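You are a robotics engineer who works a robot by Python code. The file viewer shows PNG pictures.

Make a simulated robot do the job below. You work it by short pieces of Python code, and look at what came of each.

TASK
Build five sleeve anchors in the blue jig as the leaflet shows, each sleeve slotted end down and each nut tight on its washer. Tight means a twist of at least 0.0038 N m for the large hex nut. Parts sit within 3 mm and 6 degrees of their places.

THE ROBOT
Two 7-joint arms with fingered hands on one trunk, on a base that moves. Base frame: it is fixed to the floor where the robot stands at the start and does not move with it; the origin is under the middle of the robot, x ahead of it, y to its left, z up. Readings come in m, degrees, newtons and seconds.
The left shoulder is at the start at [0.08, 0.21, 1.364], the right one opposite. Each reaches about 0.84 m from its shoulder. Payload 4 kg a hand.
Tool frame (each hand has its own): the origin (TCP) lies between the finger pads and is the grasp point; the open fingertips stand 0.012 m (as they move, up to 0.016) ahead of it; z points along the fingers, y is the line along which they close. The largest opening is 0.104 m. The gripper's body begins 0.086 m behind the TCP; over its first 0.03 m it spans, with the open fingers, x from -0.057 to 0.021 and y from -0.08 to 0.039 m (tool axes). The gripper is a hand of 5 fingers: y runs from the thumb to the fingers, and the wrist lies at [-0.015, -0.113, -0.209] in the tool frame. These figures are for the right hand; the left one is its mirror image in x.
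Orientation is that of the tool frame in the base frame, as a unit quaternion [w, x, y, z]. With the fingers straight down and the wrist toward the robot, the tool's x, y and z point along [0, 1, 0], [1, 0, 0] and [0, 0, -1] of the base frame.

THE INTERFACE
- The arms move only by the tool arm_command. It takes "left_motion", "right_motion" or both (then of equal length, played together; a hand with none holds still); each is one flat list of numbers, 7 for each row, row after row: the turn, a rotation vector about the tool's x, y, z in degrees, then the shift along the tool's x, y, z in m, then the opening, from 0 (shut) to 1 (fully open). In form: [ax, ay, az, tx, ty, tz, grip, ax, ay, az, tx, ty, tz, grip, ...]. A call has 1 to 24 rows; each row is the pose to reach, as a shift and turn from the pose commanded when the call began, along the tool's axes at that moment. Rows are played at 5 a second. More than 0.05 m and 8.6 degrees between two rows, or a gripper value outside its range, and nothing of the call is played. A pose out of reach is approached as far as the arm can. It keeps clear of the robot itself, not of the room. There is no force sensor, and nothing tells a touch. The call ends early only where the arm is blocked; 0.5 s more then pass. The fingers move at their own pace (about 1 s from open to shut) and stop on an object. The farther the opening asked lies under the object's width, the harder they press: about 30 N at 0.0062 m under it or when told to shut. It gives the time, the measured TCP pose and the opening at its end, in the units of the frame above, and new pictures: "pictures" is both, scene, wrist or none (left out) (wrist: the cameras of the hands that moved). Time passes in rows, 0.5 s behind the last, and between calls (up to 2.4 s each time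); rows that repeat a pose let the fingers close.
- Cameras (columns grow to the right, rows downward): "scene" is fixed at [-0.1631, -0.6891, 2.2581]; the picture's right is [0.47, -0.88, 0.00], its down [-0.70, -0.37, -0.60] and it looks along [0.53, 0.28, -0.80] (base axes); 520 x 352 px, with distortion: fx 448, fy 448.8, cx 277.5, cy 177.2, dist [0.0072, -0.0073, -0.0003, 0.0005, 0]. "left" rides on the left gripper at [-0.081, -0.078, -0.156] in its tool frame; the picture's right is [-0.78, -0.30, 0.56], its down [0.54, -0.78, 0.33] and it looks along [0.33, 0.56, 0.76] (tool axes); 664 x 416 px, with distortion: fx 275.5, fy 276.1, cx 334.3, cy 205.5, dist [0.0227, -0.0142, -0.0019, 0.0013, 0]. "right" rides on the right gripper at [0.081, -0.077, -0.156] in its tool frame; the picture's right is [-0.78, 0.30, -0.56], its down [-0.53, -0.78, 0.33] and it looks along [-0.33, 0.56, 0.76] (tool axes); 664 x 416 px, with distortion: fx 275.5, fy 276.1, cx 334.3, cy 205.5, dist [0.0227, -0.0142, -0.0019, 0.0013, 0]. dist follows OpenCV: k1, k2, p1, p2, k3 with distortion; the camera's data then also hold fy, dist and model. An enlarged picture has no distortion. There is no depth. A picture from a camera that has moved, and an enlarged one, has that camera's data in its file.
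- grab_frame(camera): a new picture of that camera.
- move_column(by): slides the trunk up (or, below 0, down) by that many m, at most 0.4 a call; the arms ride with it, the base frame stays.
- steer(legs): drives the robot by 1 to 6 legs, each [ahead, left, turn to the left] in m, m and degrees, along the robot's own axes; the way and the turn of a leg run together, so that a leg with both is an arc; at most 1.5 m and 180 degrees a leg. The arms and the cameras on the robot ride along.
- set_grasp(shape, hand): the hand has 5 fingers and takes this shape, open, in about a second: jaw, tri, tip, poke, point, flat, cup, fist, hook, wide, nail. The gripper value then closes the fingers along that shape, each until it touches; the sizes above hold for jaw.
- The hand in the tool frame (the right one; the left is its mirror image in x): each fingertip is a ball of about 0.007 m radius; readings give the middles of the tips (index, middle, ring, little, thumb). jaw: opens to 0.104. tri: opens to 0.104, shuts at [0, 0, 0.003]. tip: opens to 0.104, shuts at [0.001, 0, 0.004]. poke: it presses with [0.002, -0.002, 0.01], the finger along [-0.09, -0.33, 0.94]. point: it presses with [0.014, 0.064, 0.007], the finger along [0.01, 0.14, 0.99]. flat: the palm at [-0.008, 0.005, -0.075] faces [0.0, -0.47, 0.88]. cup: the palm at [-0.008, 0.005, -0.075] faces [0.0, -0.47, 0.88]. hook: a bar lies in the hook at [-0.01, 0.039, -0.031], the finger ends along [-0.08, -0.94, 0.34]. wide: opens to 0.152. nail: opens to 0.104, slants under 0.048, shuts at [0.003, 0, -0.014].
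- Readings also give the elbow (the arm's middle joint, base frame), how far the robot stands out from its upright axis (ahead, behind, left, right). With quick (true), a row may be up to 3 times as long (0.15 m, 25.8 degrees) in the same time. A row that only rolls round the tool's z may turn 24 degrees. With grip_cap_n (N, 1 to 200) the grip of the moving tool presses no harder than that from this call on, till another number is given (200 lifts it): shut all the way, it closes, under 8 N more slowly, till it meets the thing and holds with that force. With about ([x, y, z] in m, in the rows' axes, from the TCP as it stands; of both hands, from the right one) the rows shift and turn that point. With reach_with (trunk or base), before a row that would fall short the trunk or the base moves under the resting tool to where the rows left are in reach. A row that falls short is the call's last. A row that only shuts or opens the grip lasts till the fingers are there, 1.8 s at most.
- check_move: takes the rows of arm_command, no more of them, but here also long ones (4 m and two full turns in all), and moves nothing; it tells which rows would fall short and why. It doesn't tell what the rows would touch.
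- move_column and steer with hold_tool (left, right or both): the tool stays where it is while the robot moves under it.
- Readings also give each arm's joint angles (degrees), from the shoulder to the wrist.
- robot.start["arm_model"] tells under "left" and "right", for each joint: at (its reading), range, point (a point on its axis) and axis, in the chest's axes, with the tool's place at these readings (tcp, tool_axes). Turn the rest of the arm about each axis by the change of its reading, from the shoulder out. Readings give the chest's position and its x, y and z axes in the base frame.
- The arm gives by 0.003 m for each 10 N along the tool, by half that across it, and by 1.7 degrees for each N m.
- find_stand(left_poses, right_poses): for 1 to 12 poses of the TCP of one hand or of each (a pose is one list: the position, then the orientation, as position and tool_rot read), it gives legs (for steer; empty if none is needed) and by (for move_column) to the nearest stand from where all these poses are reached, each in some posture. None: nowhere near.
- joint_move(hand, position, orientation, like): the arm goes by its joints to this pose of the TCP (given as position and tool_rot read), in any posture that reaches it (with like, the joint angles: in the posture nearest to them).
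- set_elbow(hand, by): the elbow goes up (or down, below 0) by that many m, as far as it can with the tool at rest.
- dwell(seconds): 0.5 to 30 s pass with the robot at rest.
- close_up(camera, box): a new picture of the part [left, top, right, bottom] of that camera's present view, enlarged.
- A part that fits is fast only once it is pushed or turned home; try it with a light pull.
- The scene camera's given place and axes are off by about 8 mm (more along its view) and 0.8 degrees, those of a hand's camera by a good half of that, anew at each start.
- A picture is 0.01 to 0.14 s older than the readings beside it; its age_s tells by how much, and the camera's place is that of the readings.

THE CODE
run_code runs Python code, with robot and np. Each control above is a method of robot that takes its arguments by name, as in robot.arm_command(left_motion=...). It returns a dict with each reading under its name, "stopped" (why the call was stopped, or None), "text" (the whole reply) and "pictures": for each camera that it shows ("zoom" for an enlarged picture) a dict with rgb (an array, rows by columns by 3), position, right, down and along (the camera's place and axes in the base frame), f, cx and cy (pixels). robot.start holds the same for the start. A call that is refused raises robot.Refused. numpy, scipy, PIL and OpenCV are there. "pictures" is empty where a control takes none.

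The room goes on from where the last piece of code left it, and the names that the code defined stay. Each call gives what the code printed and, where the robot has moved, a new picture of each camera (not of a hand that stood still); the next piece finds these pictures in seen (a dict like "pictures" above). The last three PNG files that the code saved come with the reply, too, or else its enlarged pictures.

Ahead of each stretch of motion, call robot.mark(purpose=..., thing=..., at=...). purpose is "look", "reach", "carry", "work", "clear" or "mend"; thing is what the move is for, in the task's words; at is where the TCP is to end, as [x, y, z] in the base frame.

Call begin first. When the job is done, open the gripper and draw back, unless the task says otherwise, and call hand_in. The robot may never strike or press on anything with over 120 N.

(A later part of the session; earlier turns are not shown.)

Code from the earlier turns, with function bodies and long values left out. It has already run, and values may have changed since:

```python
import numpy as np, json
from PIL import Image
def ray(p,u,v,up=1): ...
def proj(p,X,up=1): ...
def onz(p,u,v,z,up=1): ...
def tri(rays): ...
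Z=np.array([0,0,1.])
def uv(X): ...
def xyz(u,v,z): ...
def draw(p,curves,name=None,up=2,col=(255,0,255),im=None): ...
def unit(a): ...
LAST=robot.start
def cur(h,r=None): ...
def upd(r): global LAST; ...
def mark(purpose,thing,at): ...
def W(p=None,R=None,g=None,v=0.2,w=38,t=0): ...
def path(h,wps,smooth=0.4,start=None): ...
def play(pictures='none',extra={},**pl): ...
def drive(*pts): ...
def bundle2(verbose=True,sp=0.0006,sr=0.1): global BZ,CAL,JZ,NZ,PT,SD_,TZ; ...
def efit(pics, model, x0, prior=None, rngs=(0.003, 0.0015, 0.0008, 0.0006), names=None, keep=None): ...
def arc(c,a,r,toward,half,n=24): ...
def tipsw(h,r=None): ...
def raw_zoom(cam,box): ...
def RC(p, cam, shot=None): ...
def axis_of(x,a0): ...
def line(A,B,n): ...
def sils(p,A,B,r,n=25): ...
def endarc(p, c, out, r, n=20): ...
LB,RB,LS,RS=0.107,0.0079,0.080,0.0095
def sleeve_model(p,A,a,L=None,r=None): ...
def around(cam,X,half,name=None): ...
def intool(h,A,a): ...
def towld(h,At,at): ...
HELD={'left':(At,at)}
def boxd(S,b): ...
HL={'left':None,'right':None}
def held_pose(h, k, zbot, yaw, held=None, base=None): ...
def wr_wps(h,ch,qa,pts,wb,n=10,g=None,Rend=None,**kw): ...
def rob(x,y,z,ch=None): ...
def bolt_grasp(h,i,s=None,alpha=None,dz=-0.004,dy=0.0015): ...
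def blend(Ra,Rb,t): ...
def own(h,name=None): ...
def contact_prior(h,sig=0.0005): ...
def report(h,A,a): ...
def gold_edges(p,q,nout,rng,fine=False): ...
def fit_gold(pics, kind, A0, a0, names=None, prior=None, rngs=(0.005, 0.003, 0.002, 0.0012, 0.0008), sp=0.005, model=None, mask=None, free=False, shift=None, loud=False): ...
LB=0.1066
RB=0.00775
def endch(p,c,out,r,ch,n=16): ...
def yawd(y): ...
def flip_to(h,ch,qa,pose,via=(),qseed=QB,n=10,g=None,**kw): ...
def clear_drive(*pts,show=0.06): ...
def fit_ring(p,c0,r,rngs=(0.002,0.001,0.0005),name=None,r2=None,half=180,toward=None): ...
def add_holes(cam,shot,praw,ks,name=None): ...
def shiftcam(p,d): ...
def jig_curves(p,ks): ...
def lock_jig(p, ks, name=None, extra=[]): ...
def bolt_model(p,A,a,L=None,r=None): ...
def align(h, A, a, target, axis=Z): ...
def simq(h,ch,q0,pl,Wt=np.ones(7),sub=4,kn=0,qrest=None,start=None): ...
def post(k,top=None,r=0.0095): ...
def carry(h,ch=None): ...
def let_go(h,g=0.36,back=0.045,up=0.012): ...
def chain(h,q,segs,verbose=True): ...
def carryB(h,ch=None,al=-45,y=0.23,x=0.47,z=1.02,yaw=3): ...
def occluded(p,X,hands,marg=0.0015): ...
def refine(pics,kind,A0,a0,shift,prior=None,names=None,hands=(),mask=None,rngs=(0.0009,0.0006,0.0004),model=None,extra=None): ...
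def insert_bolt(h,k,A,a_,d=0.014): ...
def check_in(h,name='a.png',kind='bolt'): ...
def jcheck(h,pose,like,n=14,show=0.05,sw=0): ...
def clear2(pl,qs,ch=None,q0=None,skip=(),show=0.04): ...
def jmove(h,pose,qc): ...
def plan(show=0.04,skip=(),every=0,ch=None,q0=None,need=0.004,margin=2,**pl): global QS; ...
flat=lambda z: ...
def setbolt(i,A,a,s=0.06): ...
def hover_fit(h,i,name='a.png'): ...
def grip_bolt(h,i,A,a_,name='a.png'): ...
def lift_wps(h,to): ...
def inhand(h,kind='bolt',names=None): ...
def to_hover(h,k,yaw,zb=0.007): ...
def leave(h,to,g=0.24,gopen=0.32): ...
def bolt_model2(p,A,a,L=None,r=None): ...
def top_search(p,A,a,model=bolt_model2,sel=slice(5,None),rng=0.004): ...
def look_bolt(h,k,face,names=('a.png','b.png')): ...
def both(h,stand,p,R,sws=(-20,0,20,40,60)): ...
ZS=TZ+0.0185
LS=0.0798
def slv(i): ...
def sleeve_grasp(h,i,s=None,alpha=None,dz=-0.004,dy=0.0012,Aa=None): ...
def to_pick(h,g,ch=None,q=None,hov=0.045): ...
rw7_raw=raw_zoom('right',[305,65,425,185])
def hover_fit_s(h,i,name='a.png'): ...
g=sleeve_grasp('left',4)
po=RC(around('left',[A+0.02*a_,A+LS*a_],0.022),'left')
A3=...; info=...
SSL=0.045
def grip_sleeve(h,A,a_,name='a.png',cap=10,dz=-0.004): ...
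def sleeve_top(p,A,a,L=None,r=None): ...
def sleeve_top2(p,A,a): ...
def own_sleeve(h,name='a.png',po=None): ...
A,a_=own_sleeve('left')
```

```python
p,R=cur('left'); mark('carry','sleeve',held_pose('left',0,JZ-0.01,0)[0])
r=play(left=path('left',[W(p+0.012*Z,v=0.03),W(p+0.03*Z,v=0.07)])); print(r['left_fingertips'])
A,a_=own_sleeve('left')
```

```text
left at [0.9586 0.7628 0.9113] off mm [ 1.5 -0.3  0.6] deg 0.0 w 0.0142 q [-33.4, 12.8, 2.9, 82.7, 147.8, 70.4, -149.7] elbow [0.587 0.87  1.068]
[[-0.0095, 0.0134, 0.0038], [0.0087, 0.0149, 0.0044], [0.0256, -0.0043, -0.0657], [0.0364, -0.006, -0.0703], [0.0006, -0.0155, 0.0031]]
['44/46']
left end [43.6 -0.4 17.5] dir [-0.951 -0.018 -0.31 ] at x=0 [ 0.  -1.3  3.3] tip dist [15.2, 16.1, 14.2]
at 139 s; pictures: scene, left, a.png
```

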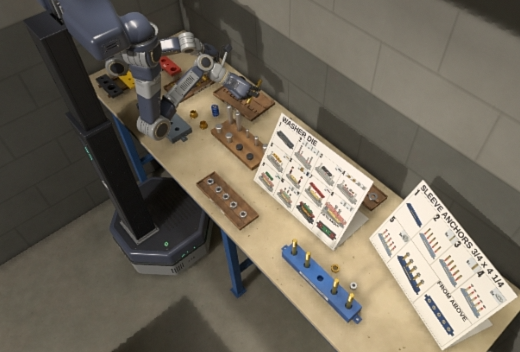

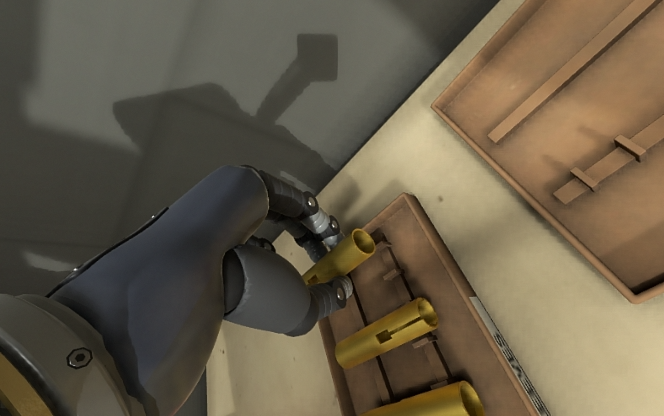

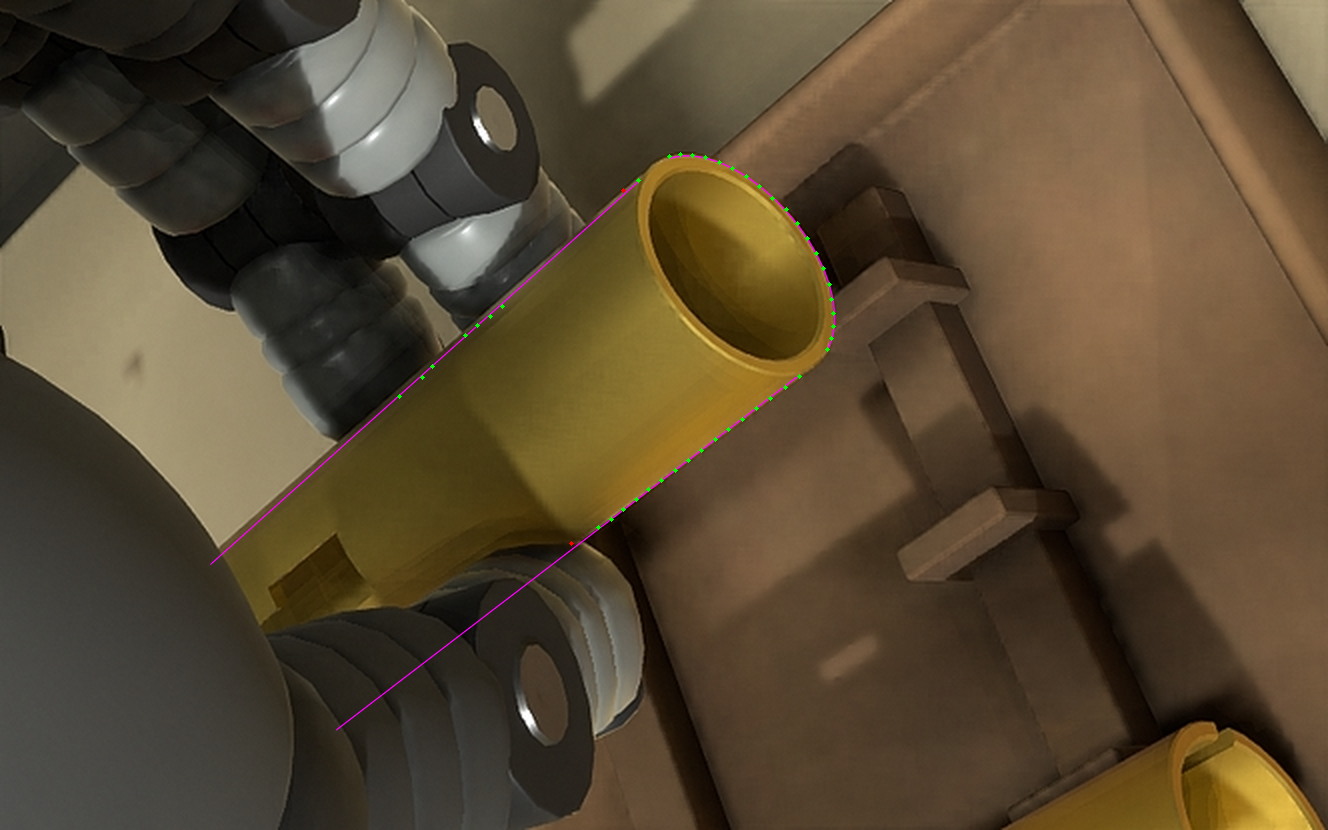

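```python
def sleeve_ring(p,A,a,L=None,r=None):
    B=A+LS*a; v=p['position']-B
    return sils(p,A+0.012*a,A+(LS-0.002)*a,RS,40)+[endarc(p,B,a,RS),arc(B,a,0.0084,-v,175,40)]
def own_sleeve(h,name='a.png',po=None,first=True):
    A,a_=towld(h,*HELD[h]); po=po or own(h); pr=contact_prior(h,0.002)
    if first: A,a_,info=fit_gold([po],'sleeve',A,a_,model=sleeve_top,prior=pr,mask=lambda p,X,k:~occluded(p,X,[h],-0.001),rngs=(0.003,0.002,0.0012))
    f=lambda x,p,k: sleeve_top(p,A+x[:3]+0.06*(a_-axis_of(x[3:5]*10,a_)),axis_of(x[3:5]*10,a_))
    x,info,sd=efit([po],f,np.zeros(5),prior=lambda x:x/0.004,rngs=(0.0008,0.0005,0.0004),names=[name]); a2=axis_of(x[3:5]*10,a_); A=A+x[:3]+0.06*(a_-a2); a_=a2
    print(info,(sd*1000).round(2)); HELD[h]=report(h,A,a_); HL[h]=(*HELD[h],LS,0.0095); return A,a_
p0=own('left'); A,a_=own_sleeve('left','b.png',p0)
r=upd(robot.dwell(seconds=1.5)); p1=own('left'); A,a_=own_sleeve('left','a.png',p1)
```

```text
['73/100'] [0.2  0.14 0.26 0.88 1.37]
left end [42.5 -0.8 15.2] dir [-0.948 -0.031 -0.316] at x=0 [ 0.  -2.2  1. ] tip dist [16.9, 16.8, 13.4]
['69/100'] [0.21 0.14 0.27 0.85 1.3 ]
left end [42.4 -1.3 15.6] dir [-0.947 -0.017 -0.321] at x=0 [ 0.  -2.1  1.2] tip dist [16.6, 16.8, 13.5]
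at 141 s; pictures: scene, b.png, a.png
```

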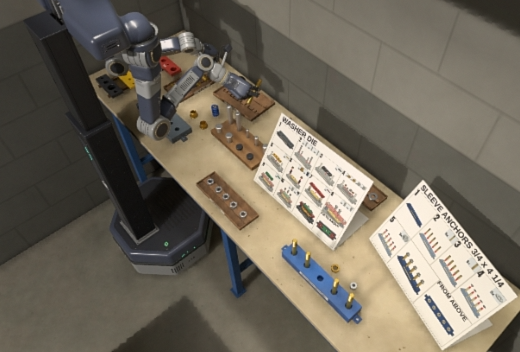

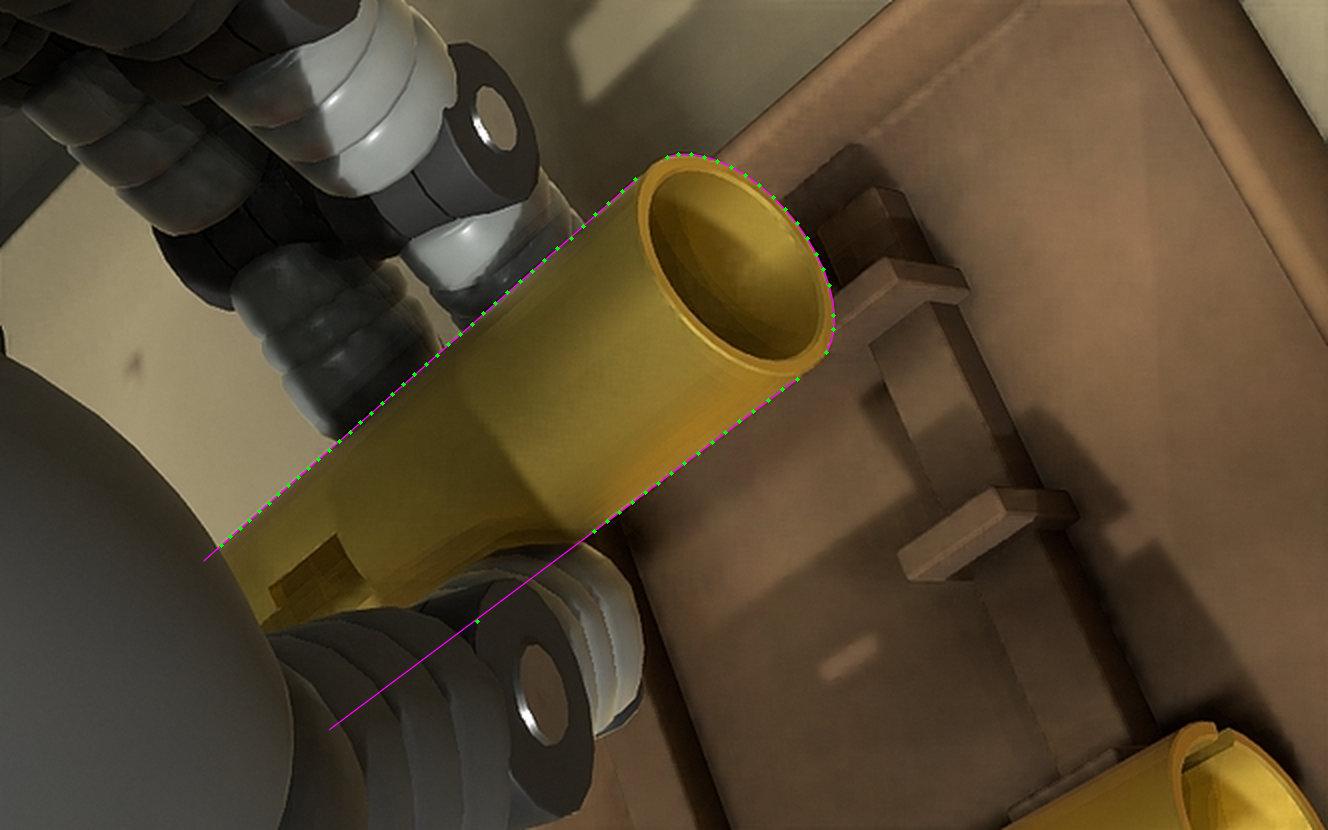

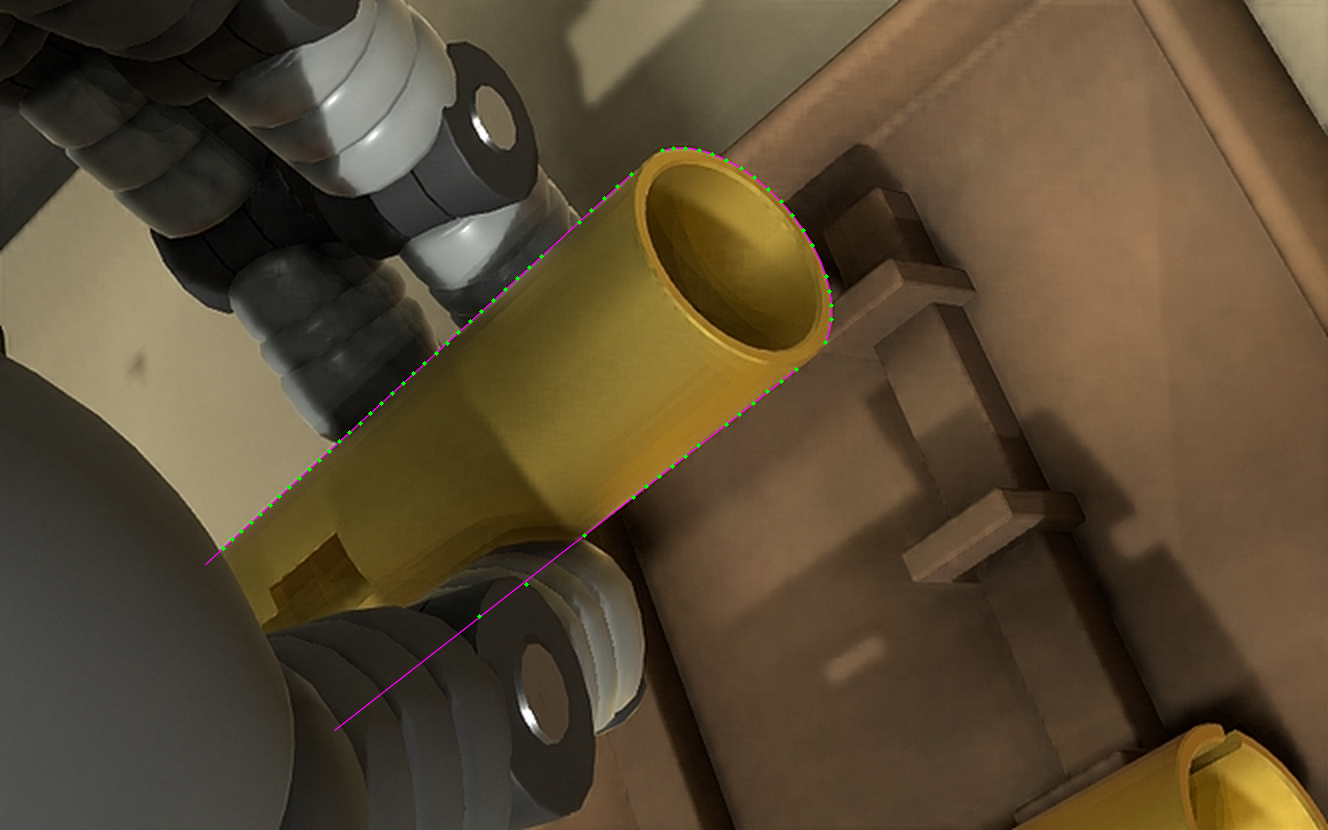

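```python
to=carryB('left',y=0.25,z=1.04); p,R=cur('left')
pl=path('left',[W(p+0.055*Z+0.15*(to[0]-p)*[1,1,0],blend(R,to[1],0.15),v=0.15),W(*to,w=40)])
toR=carryB('right',y=0.24,z=1.05)
pr=path('right',[W(t=0.8),W(*toR,t=1.5)])
if plan(left=pl,right=pr,margin=0):
    r=play(left=pl,right=pr)
    if clear_drive((0.17,0.40,0),(0.145,-0.322,0))>0.02:
        r=drive((0.17,0.40,0),(0.145,-0.322,0))
        A,a_=own_sleeve('left','b.png')
        inhand('right','bolt',names=['a.png',None])
```

```text
left 16 rows; end q [-29.  -1.  10. 109. 129.  84. -58.] miss 0.0 limit margin 16.0 (j5 row 0) max step 7.0
right 14 rows; end q [-36.   0.  15. 110. 129.  86. -59.] miss 0.0 limit margin 29.0 (j6 row 13) max step 2.0
clearance: []
16 rows: every row is in reach
left at [0.9405 0.9385 1.0366] off mm [-0.   0.  -3.4] deg 0.25 w 0.0151 q [-28.1, -1.1, 8.8, 109.2, 129.2, 84.1, -57.8] elbow [0.523 0.908 1.063]
right at [0.9431 0.4513 1.0511] off mm [2.5 2.9 1.1] deg 0.22 w 0.0 q [-35.6, 1.0, 14.4, 109.8, 128.4, 87.1, -58.7] elbow [0.532 0.472 1.065]
drive clearance: [('right held b0', 34), ('right held b1', 34), ('right held b4', 35), ('right held b3', 35), ('right held posts', 35)]
stand (array([ 0.1487, -0.3263,  1.3644]), np.float64(0.21020490730654648), [0.0256, -0.3571, -19.4])
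['37/100'] [0.38 0.22 0.62 1.51 2.19]
left end [42.7  2.1 14.8] dir [-0.942 -0.073 -0.328] at x=0 [ 0.  -1.2 -0.1] tip dist [14.6, 14.0, 15.5]
['7/9 sh[-0.1 -0.1]', '10/12']
right end [-60.3   0.5  -4.4] dir [ 0.998 -0.001  0.067] at x=0 [ 0.   0.5 -0.3] tip dist [4.4, 4.6, 4.9]
at 152 s; pictures: scene, right, left, b.png, a.png
```

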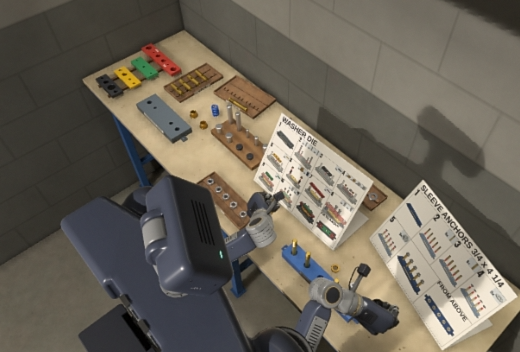

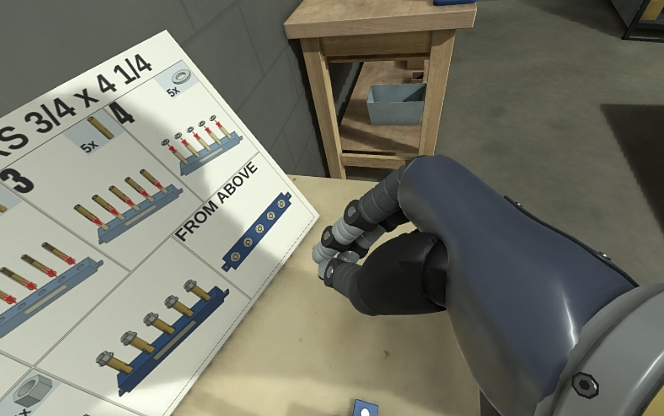

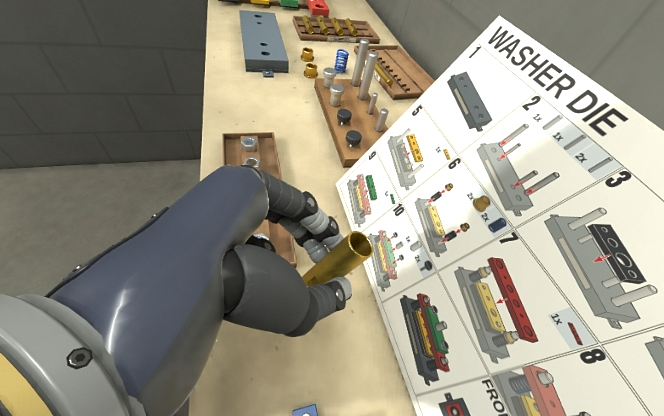

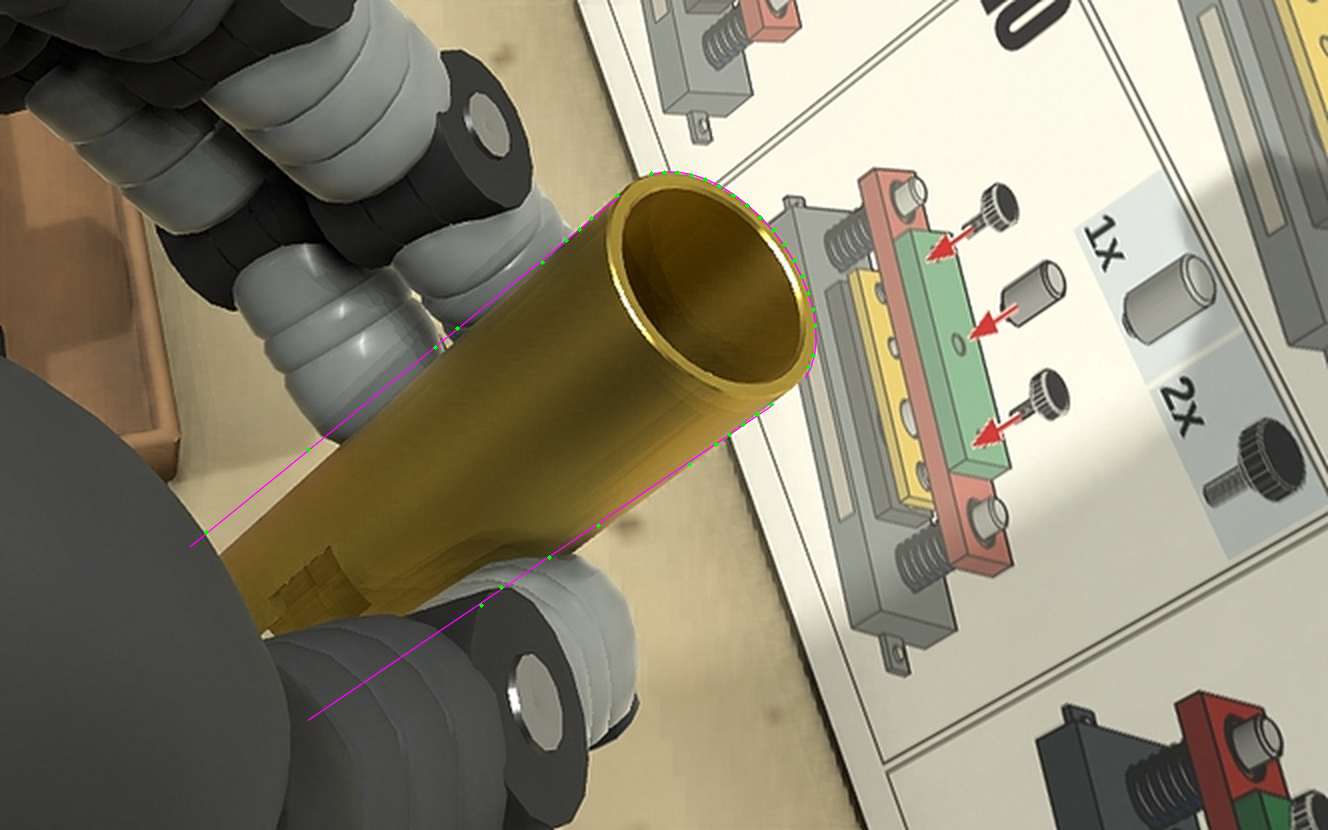

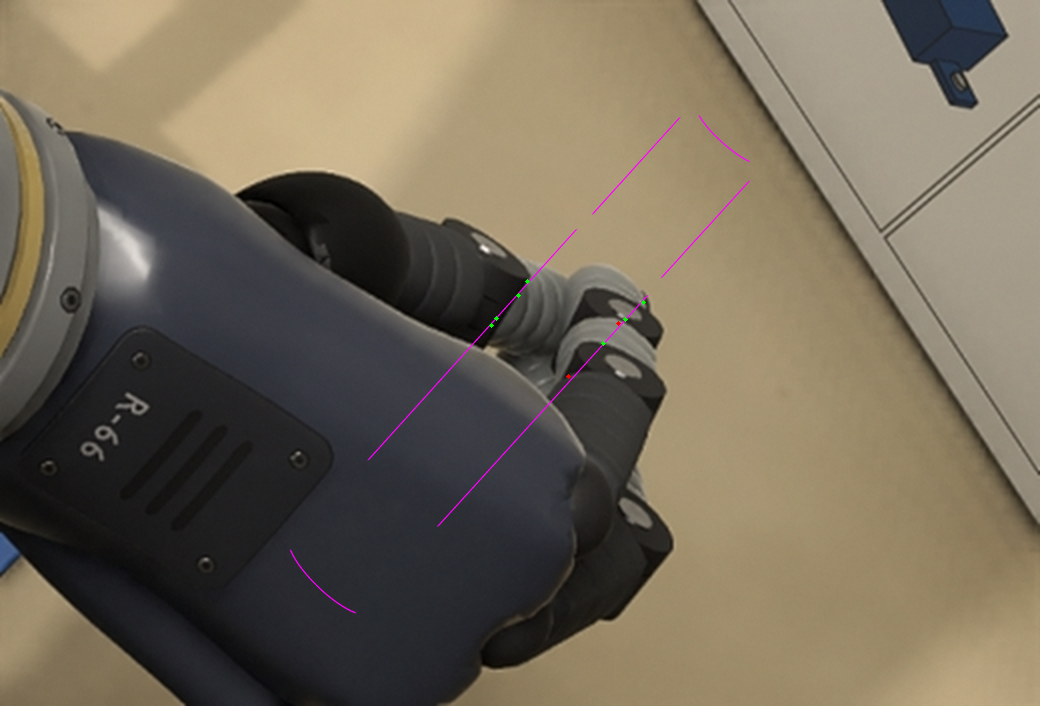

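```python
HL['right']=None
pts=[xyz(0.72,0.30,TZ),xyz(1.07,0.30,TZ),xyz(0.72,0.68,TZ+0.03),xyz(1.07,0.68,TZ+0.03)]
bs=around('scene',pts,0.01); bl_=raw_zoom('left',[290,20,450,120])
sv=lambda p,n: Image.fromarray(p['rgb']).resize((p['rgb'].shape[1]*2,p['rgb'].shape[0]*2),Image.LANCZOS).save(n)
sv(bs,'a.png'); sv(bl_,'b.png')
q=proj(RC(robot.start['pictures']['scene'],'scene'),pts); im=Image.fromarray(robot.start['pictures']['scene']['rgb']).crop((int(q[:,0].min())-3,int(q[:,1].min())-3,int(q[:,0].max())+3,int(q[:,1].max())+3)); im.resize((im.width*8,im.height*8),Image.LANCZOS).save('c.png')
```

```text
at 152 s; pictures: a.png, b.png, c.png
```

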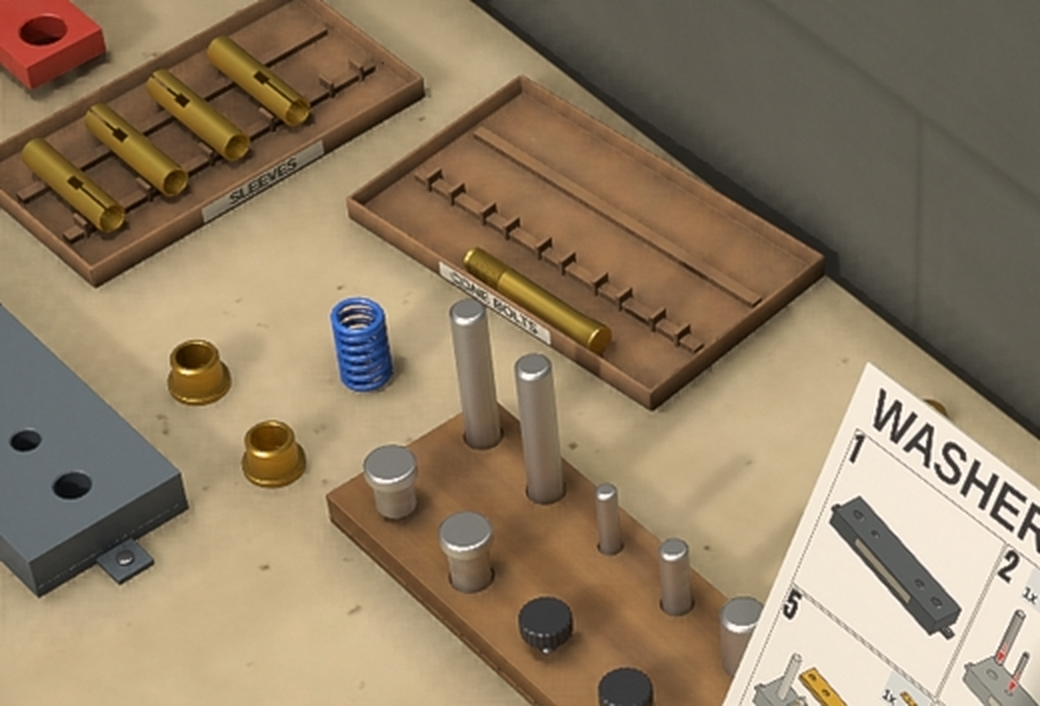

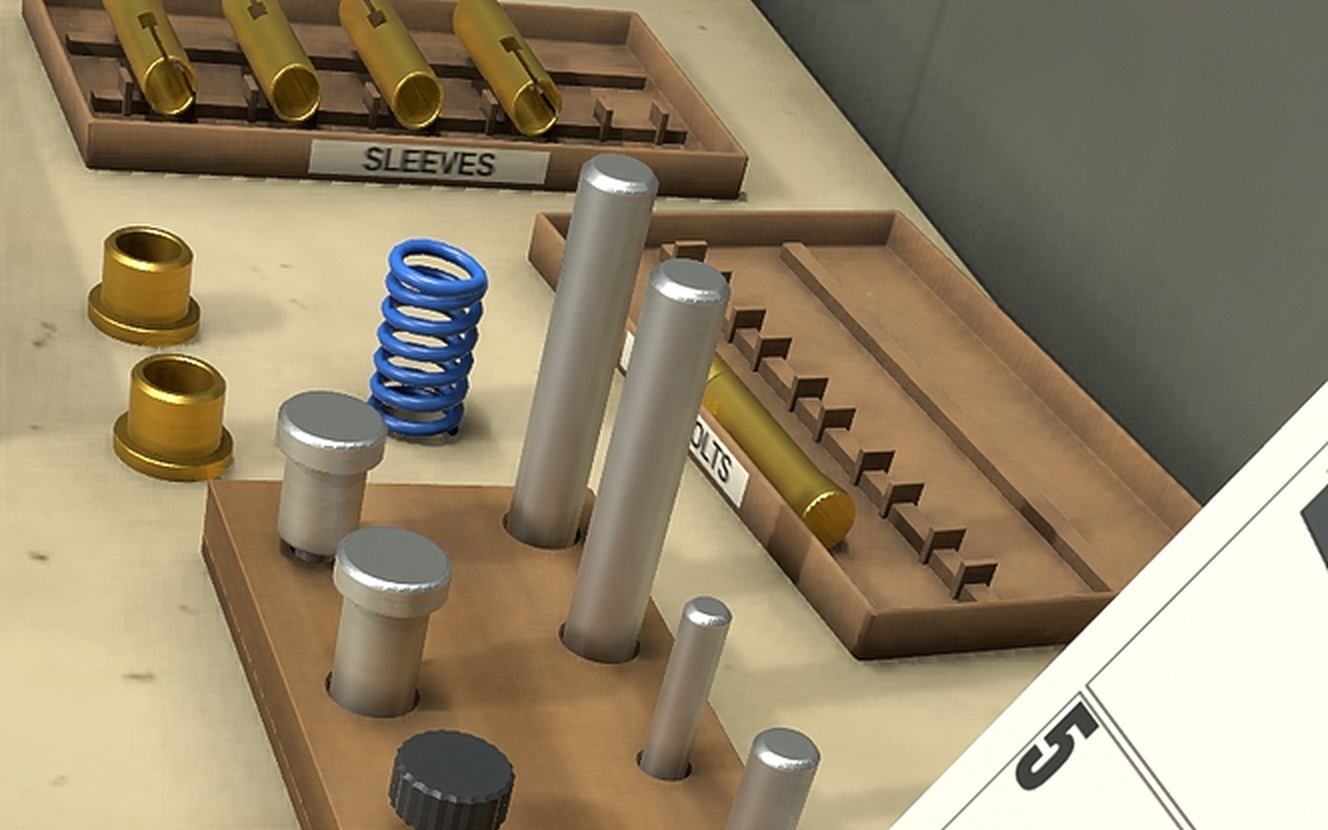

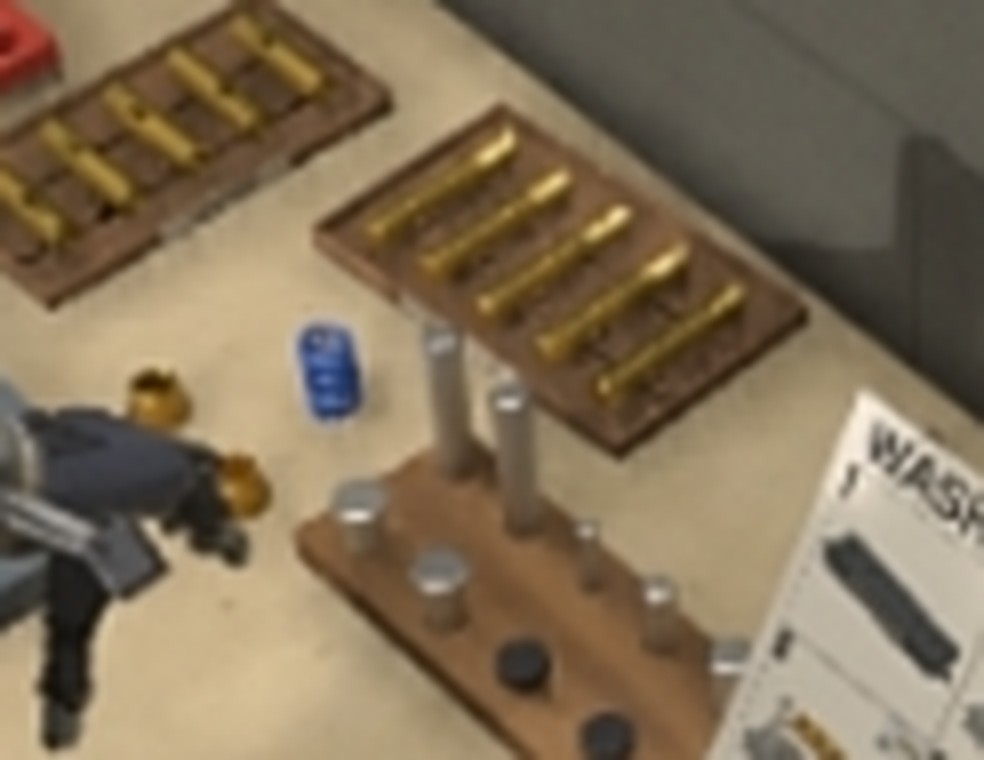

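```python
def fit_top(po,A,a_,name=None,rngs=(0.0008,0.0005,0.0004),model=None):
    model=model or sleeve_top
    f=lambda x,p,k: model(p,A+x[:3]+0.06*(a_-axis_of(x[3:5]*10,a_)),axis_of(x[3:5]*10,a_))
    x,info,sd=efit([po],f,np.zeros(5),prior=lambda x:x/0.004,rngs=rngs,names=[name]); a2=axis_of(x[3:5]*10,a_); return A+x[:3]+0.06*(a_-a2),a2,info
def sleeve_top(p,A,a,L=None,r=None):
    B=A+LS*a; s=sils(p,A+0.022*a,A+(LS-0.002)*a,RS,36); T=tipsw(p['hand'])[4] if 'hand' in p else None
    if T is not None:
        k=int(np.linalg.norm(s[0]-T,axis=1).min()>np.linalg.norm(s[1]-T,axis=1).min()); s[k]=line(s[k][21],s[k][-1],20)
    return s+[endarc(p,B,a,RS),arc(B-0.0002*a,a,0.0084,B-p['position'],180,48)]
def own_sleeve(h,name='a.png',po=None):
    po=po or own(h); po['hand']=h; A0,a0=towld(h,*HELD[h]); best=None
    for d1 in (-0.05,0,0.05):
        for d2 in (-0.05,0,0.05):
            a1=axis_of(np.array([d1,d2]),a0); A1=A0+0.045*(a0-a1)
            A,a_,info=fit_top(po,A1,a1,rngs=(0.002,0.001,0.0005)); n=int(info[0].split('/')[0])
            if best is None or n>best[0]: best=(n,A,a_)
    A,a_,info=fit_top(po,*best[1:],name=name,rngs=(0.0005,0.0003)); print(info); HELD[h]=report(h,A,a_); HL[h]=(*HELD[h],LS,0.0095); return A,a_
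A,a_=own_sleeve('left','c.png'); print(LAST['left_fingertips'])
ps=RC(bs,'scene'); pL=RC(bl_,'left')
zc0=TZ+0.003+0.009
A0=onz(ps,598,338,zc0,2); B0=onz(ps,474,260,zc0,2); print(uv(A0),uv(B0),np.linalg.norm(B0-A0))
Ab,ab_,info=fit_gold([ps,pL],'bolt',A0,unit(B0-A0),names=['a.png','b.png'],shift=[0,0.002],rngs=(0.003,0.002,0.0012,0.0008),prior=lambda A,a:np.r_[(A[2]-TZ-0.0125)/0.002,(a[2]+0.016)/0.005])
print(uv(Ab),uv(Ab+LB*ab_),info)
for nm,px in (('rim FL outer',(349,202)),('rim FR outer',(651,394)),('rim BL',(522,76)),('rim BR',(826,256))): print(nm,uv(onz(ps,*px,TZ+0.016,2)))
print('FR tri',[uv(x) if i==0 else x for i,x in enumerate(tri([ray(ps,651,394,2),ray(pL,863,612,2)]))])
```

```text
['107/124']
left end [42.6 -0.  16.7] dir [-0.937 -0.042 -0.347] at x=0 [ 0.  -1.9  0.9] tip dist [14.7, 15.1, 14.6]
[[-0.0084, 0.0115, 0.0035], [0.0094, 0.0135, 0.0026], [0.0256, -0.0043, -0.0657], [0.0364, -0.006, -0.0703], [0.0007, -0.0164, 0.003]]
[0.9264 0.4586 0.8733] [0.9139 0.5581 0.8733] 0.1003041706678572
[0.9246 0.4544 0.8733] [0.9133 0.5604 0.872 ] ['59/136', '53/99 sh[ 3.4 -0.9]']
rim FL outer [0.8873 0.6441 0.8773]
rim FR outer [0.9175 0.4001 0.8773]
rim BL [1.0353 0.6642 0.8773]
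rim BR [1.0666 0.4183 0.8773]
FR tri [array([0.9173, 0.4002, 0.8773]), [0.2, 0.2]]
at 152 s; pictures: c.png, a.png, b.png
```

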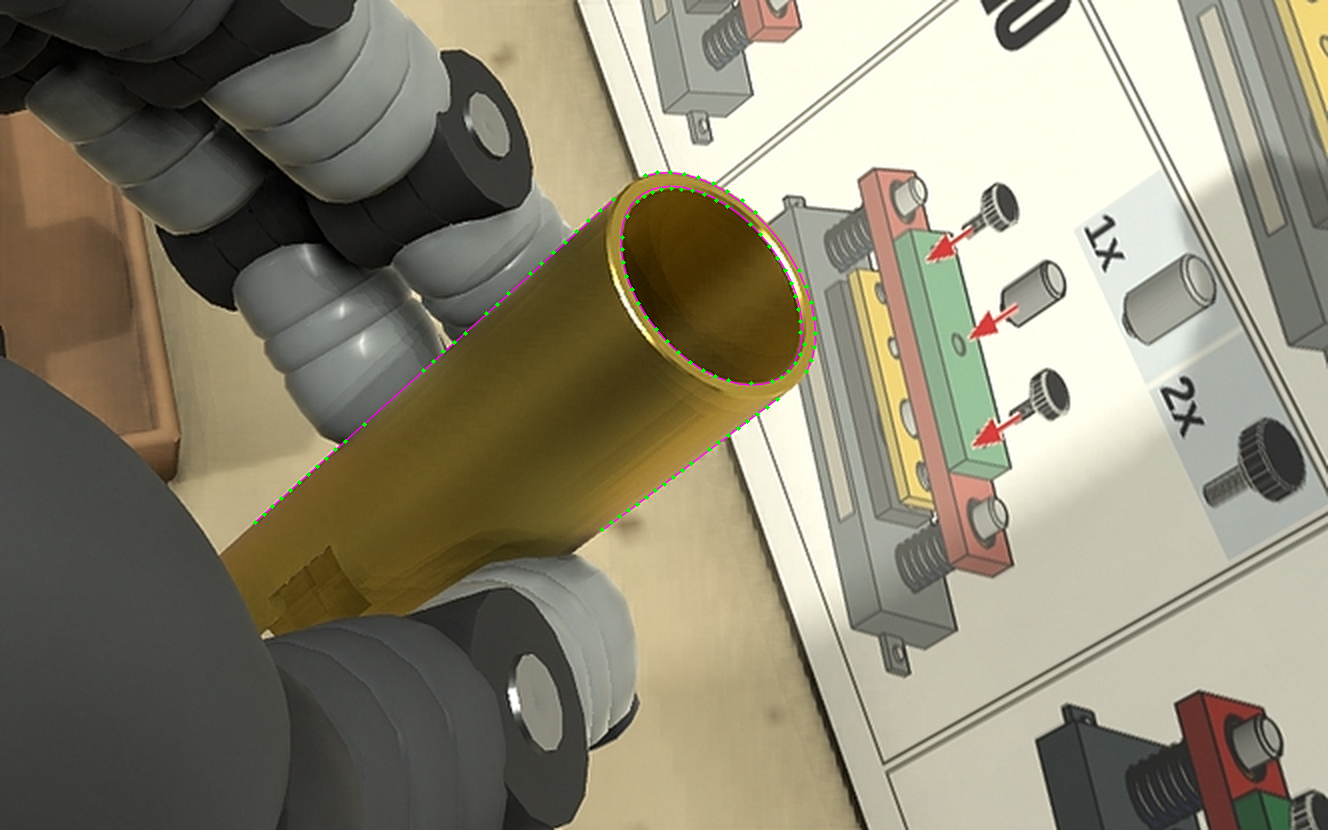

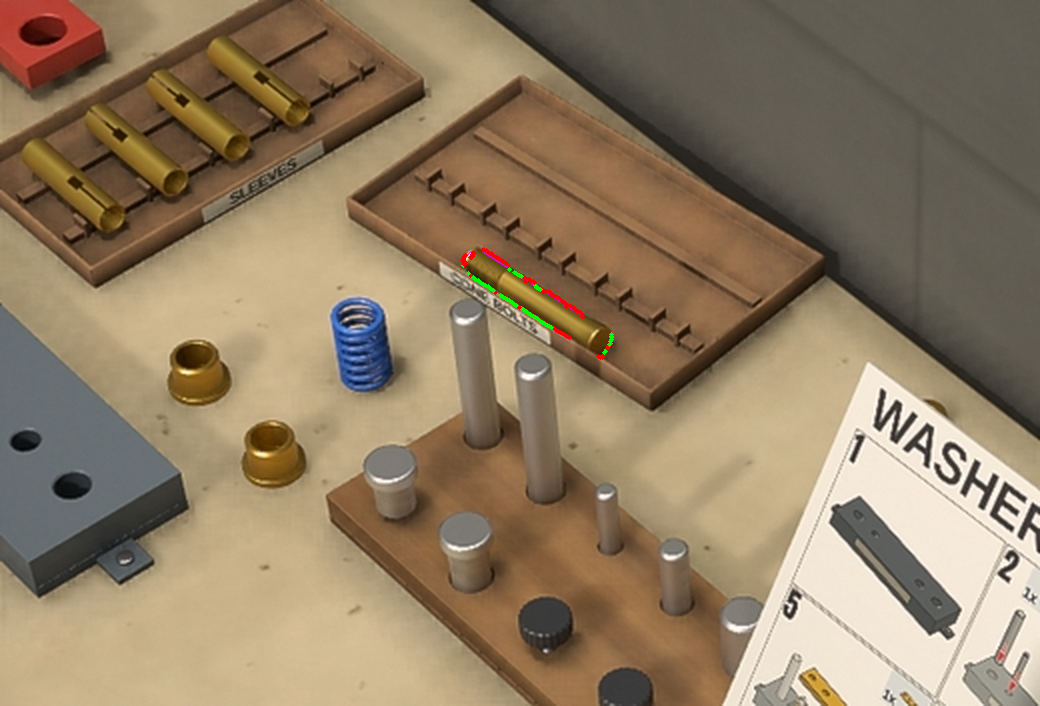

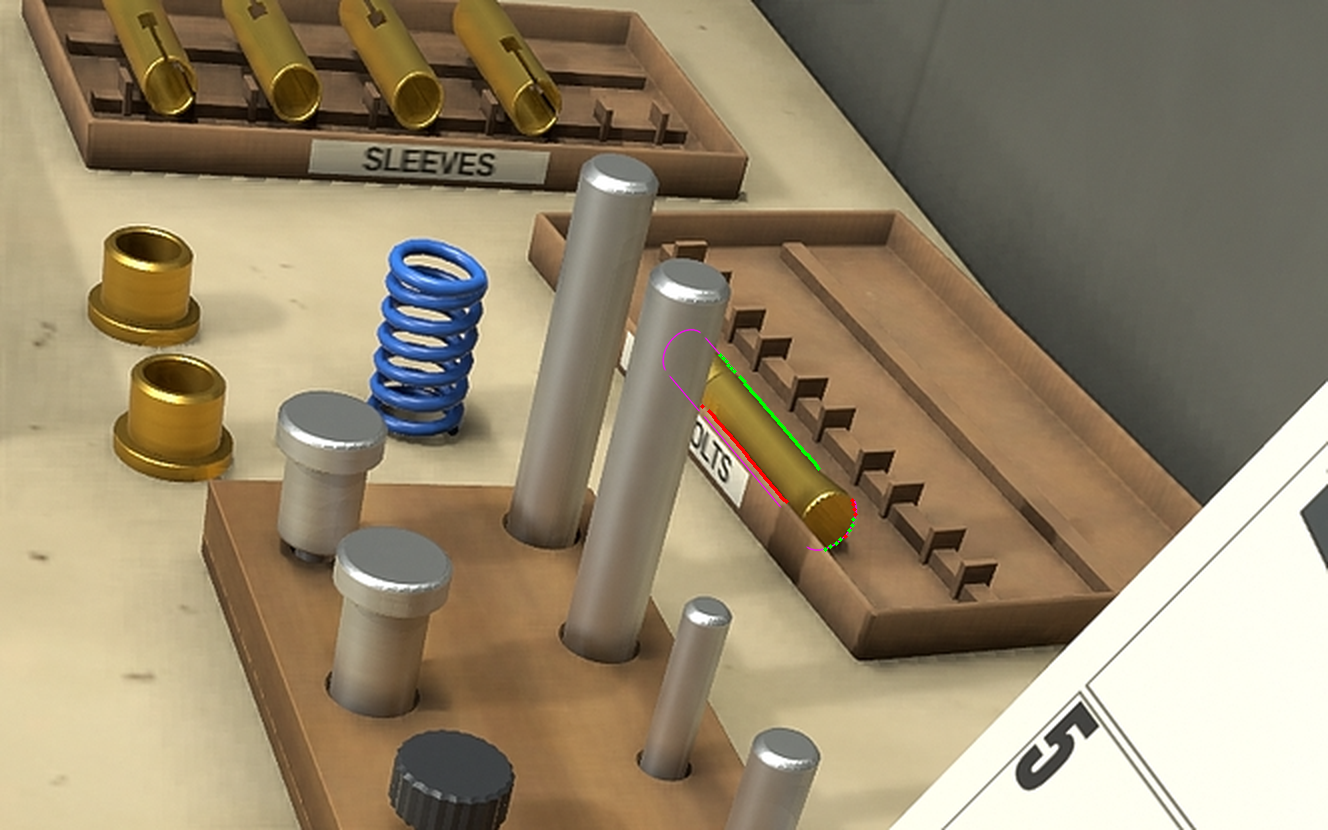

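```python
pts=[xyz(0.90,0.40,TZ),xyz(0.97,0.42,TZ),xyz(0.89,0.58,TZ+0.02),xyz(0.96,0.59,TZ+0.02)]
bs2=around('scene',pts,0.004); bl2=around('left',pts,0.004)
def svn(p,n,k=3): Image.fromarray(p['rgb']).resize((p['rgb'].shape[1]*k,p['rgb'].shape[0]*k),Image.LANCZOS).save(n)
svn(bs2,'a.png',3); svn(bl2,'b.png',2)
```

```text
at 152 s; pictures: a.png, b.png
```

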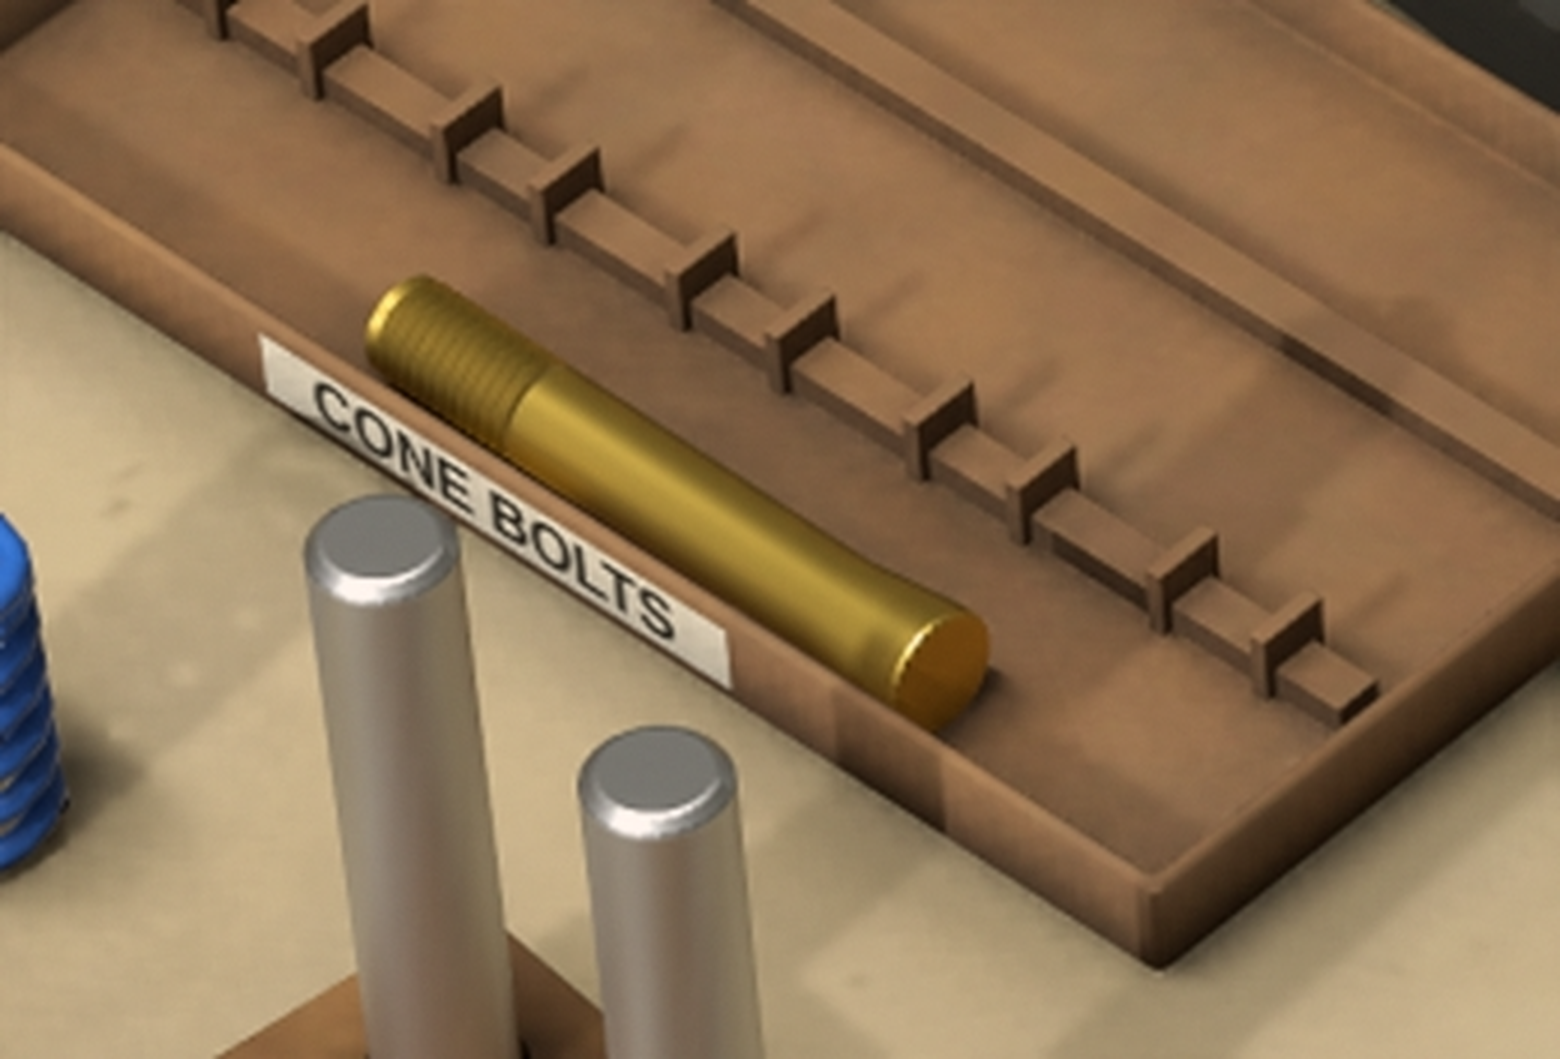

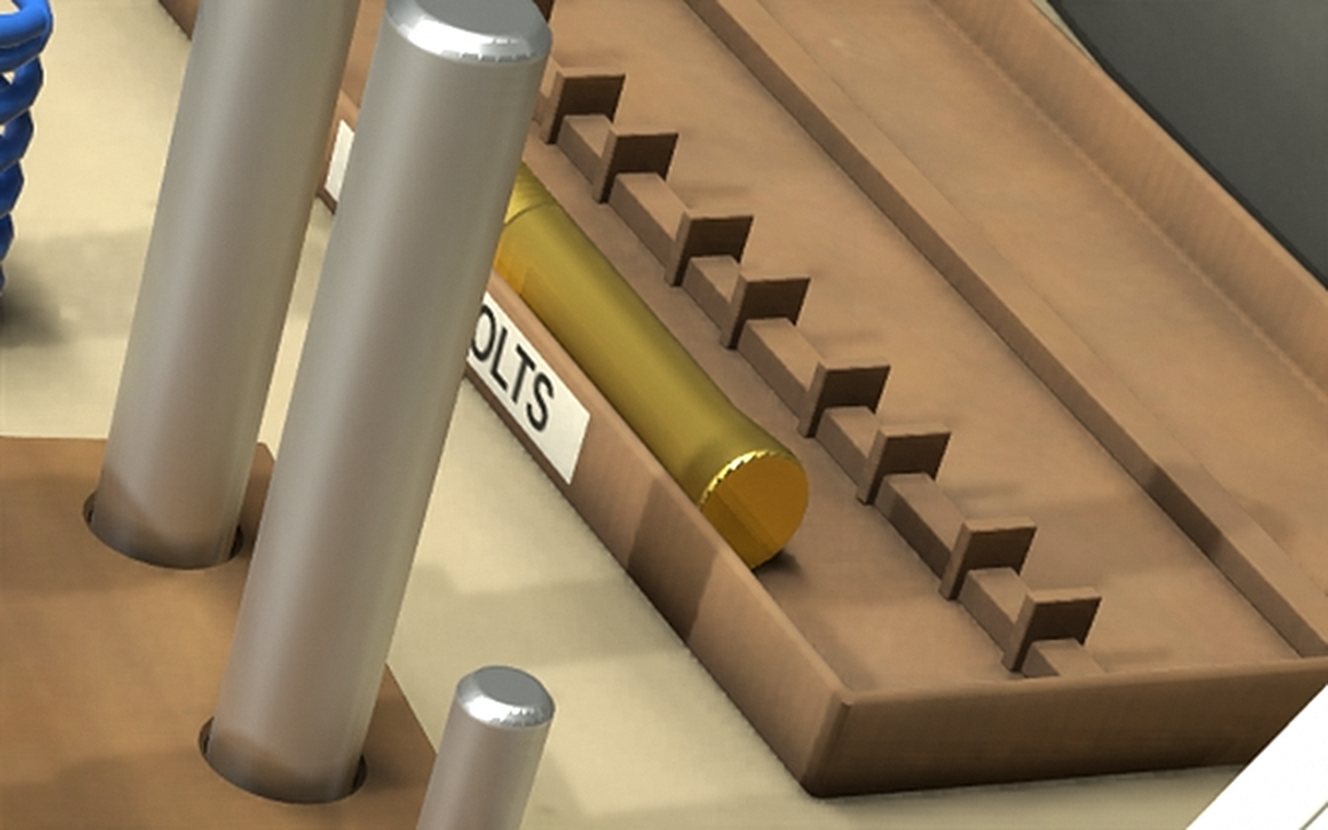

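```python
ps=RC(bs2,'scene'); pL=RC(bl2,'left')
FR=xyz(0.9173,0.4002,TZ); ea=unit(xyz(0.8873,0.6441,TZ)-FR); eb=np.cross(ea,Z)   # ea along the rim, eb into the tray
TC=lambda X:np.array([(X-FR)@eb,(X-FR)@ea,X[2]-TZ])*1000
for nm,s_,l_ in (('S3 top near',(1024,492),(887,437)),('S3 top far',(1077,452),(950,431)),('S3 foot',(1027,541),(871,503)),('S4 top near',(921,427),(829,375)),('S4 top far',(974,387),(890,370)),('S4 foot',(925,478),(812,437)),
  ('S5 top near',(783,342),(749,287)),('S5 top far',(836,299),(810,281)),('S5 foot',(787,394),(733,350)),('S6 top near',(682,277),(692,224)),('S6 foot',(686,329),(679,286)),('rail near',(933,455),(826,408)),('rail far',(967,427),(864,407)),('rim out',(1150,890),(845,702)),('rim in',(1152,876),(851,690)),('rim foot',(1157,968),(815,795)),('cone face',(942,675),(752,511)),('label corner',(724,630),(591,416))):
    X,e=tri([ray(ps,*s_,3),ray(pL,*l_,2)]); print(nm,TC(X).round(1),e)
A0=tri([ray(ps,942,675,3),ray(pL,752,511,2)])[0]; B0=onz(ps,398,320,A0[2]-0.0016,3); print(TC(A0),TC(B0),np.linalg.norm(B0-A0))
def bolt_half(p,A,a):
    s=sils(p,A+0.020*a,A+0.076*a,RB,40); k=int(s[0][0]@eb<s[1][0]@eb); out=[s[k],arc(A+0.0004*a,a,0.0094,Z+eb,110,30)]
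    if p is ps: out.append(endch(p,A+LB*a,a,RB+0.0001,0.0013))
    return out
a0=unit(B0-A0)
x,info,sd=efit([ps,pL],lambda x,p,k:bolt_half(p,A0+x[:3],axis_of(x[3:5]*10,a0)),np.zeros(5),prior=lambda x:np.r_[x/0.002,(axis_of(x[3:5]*10,a0)[2]+0.015)/0.002],rngs=(0.0012,0.0007,0.0005),names=['a.png','b.png'])
Ab=A0+x[:3]; ab_=axis_of(x[3:5]*10,a0); print(info,TC(Ab).round(1),TC(Ab+LB*ab_).round(1))
```

```text
S3 top near [46.6 66.6 15.4] [1.2, 1.2]
S3 top far [56.5 65.4 16.6] [1.5, 1.5]
S3 foot [48.7 68.4  3.8] [1.6, 1.6]
S4 top near [48.1 87.4 13.8] [1.4, 1.4]
S4 top far [58.2 86.5 14.7] [1.6, 1.6]
S4 foot [48.8 87.9  3.6] [1.6, 1.6]
S5 top near [ 47.8 113.6  13.9] [1.3, 1.3]
S5 top far [ 58.5 113.4  14.7] [1.5, 1.5]
S5 foot [ 48.6 114.3   3.4] [1.6, 1.6]
S6 top near [ 48.2 133.7  13.6] [1.2, 1.2]
S6 foot [ 49.  134.2   3.3] [1.7, 1.7]
rail near [48.3 85.7  9.4] [1.4, 1.4]
rail far [55.8 86.4  8.9] [1.4, 1.4]
rim out [ 3.1  2.  14. ] [1.6, 1.6]
rim in [ 4.1  2.6 15.3] [1.4, 1.4]
rim foot [ 3.1  1.4 -0.3] [1.7, 1.7]
cone face [14.9 51.9 13.5] [1.5, 1.5]
label corner [ 2.7 81.3 12.5] [1.6, 1.6]
[14.9458 51.8673 13.5228] [ 16.1324 159.3847  11.9228] 0.10753593558409015
['76/86', '13/70'] [11.3 49.6 16.6] [ 13.8 156.1  15.3]
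at 152 s; pictures: a.png, b.png
```

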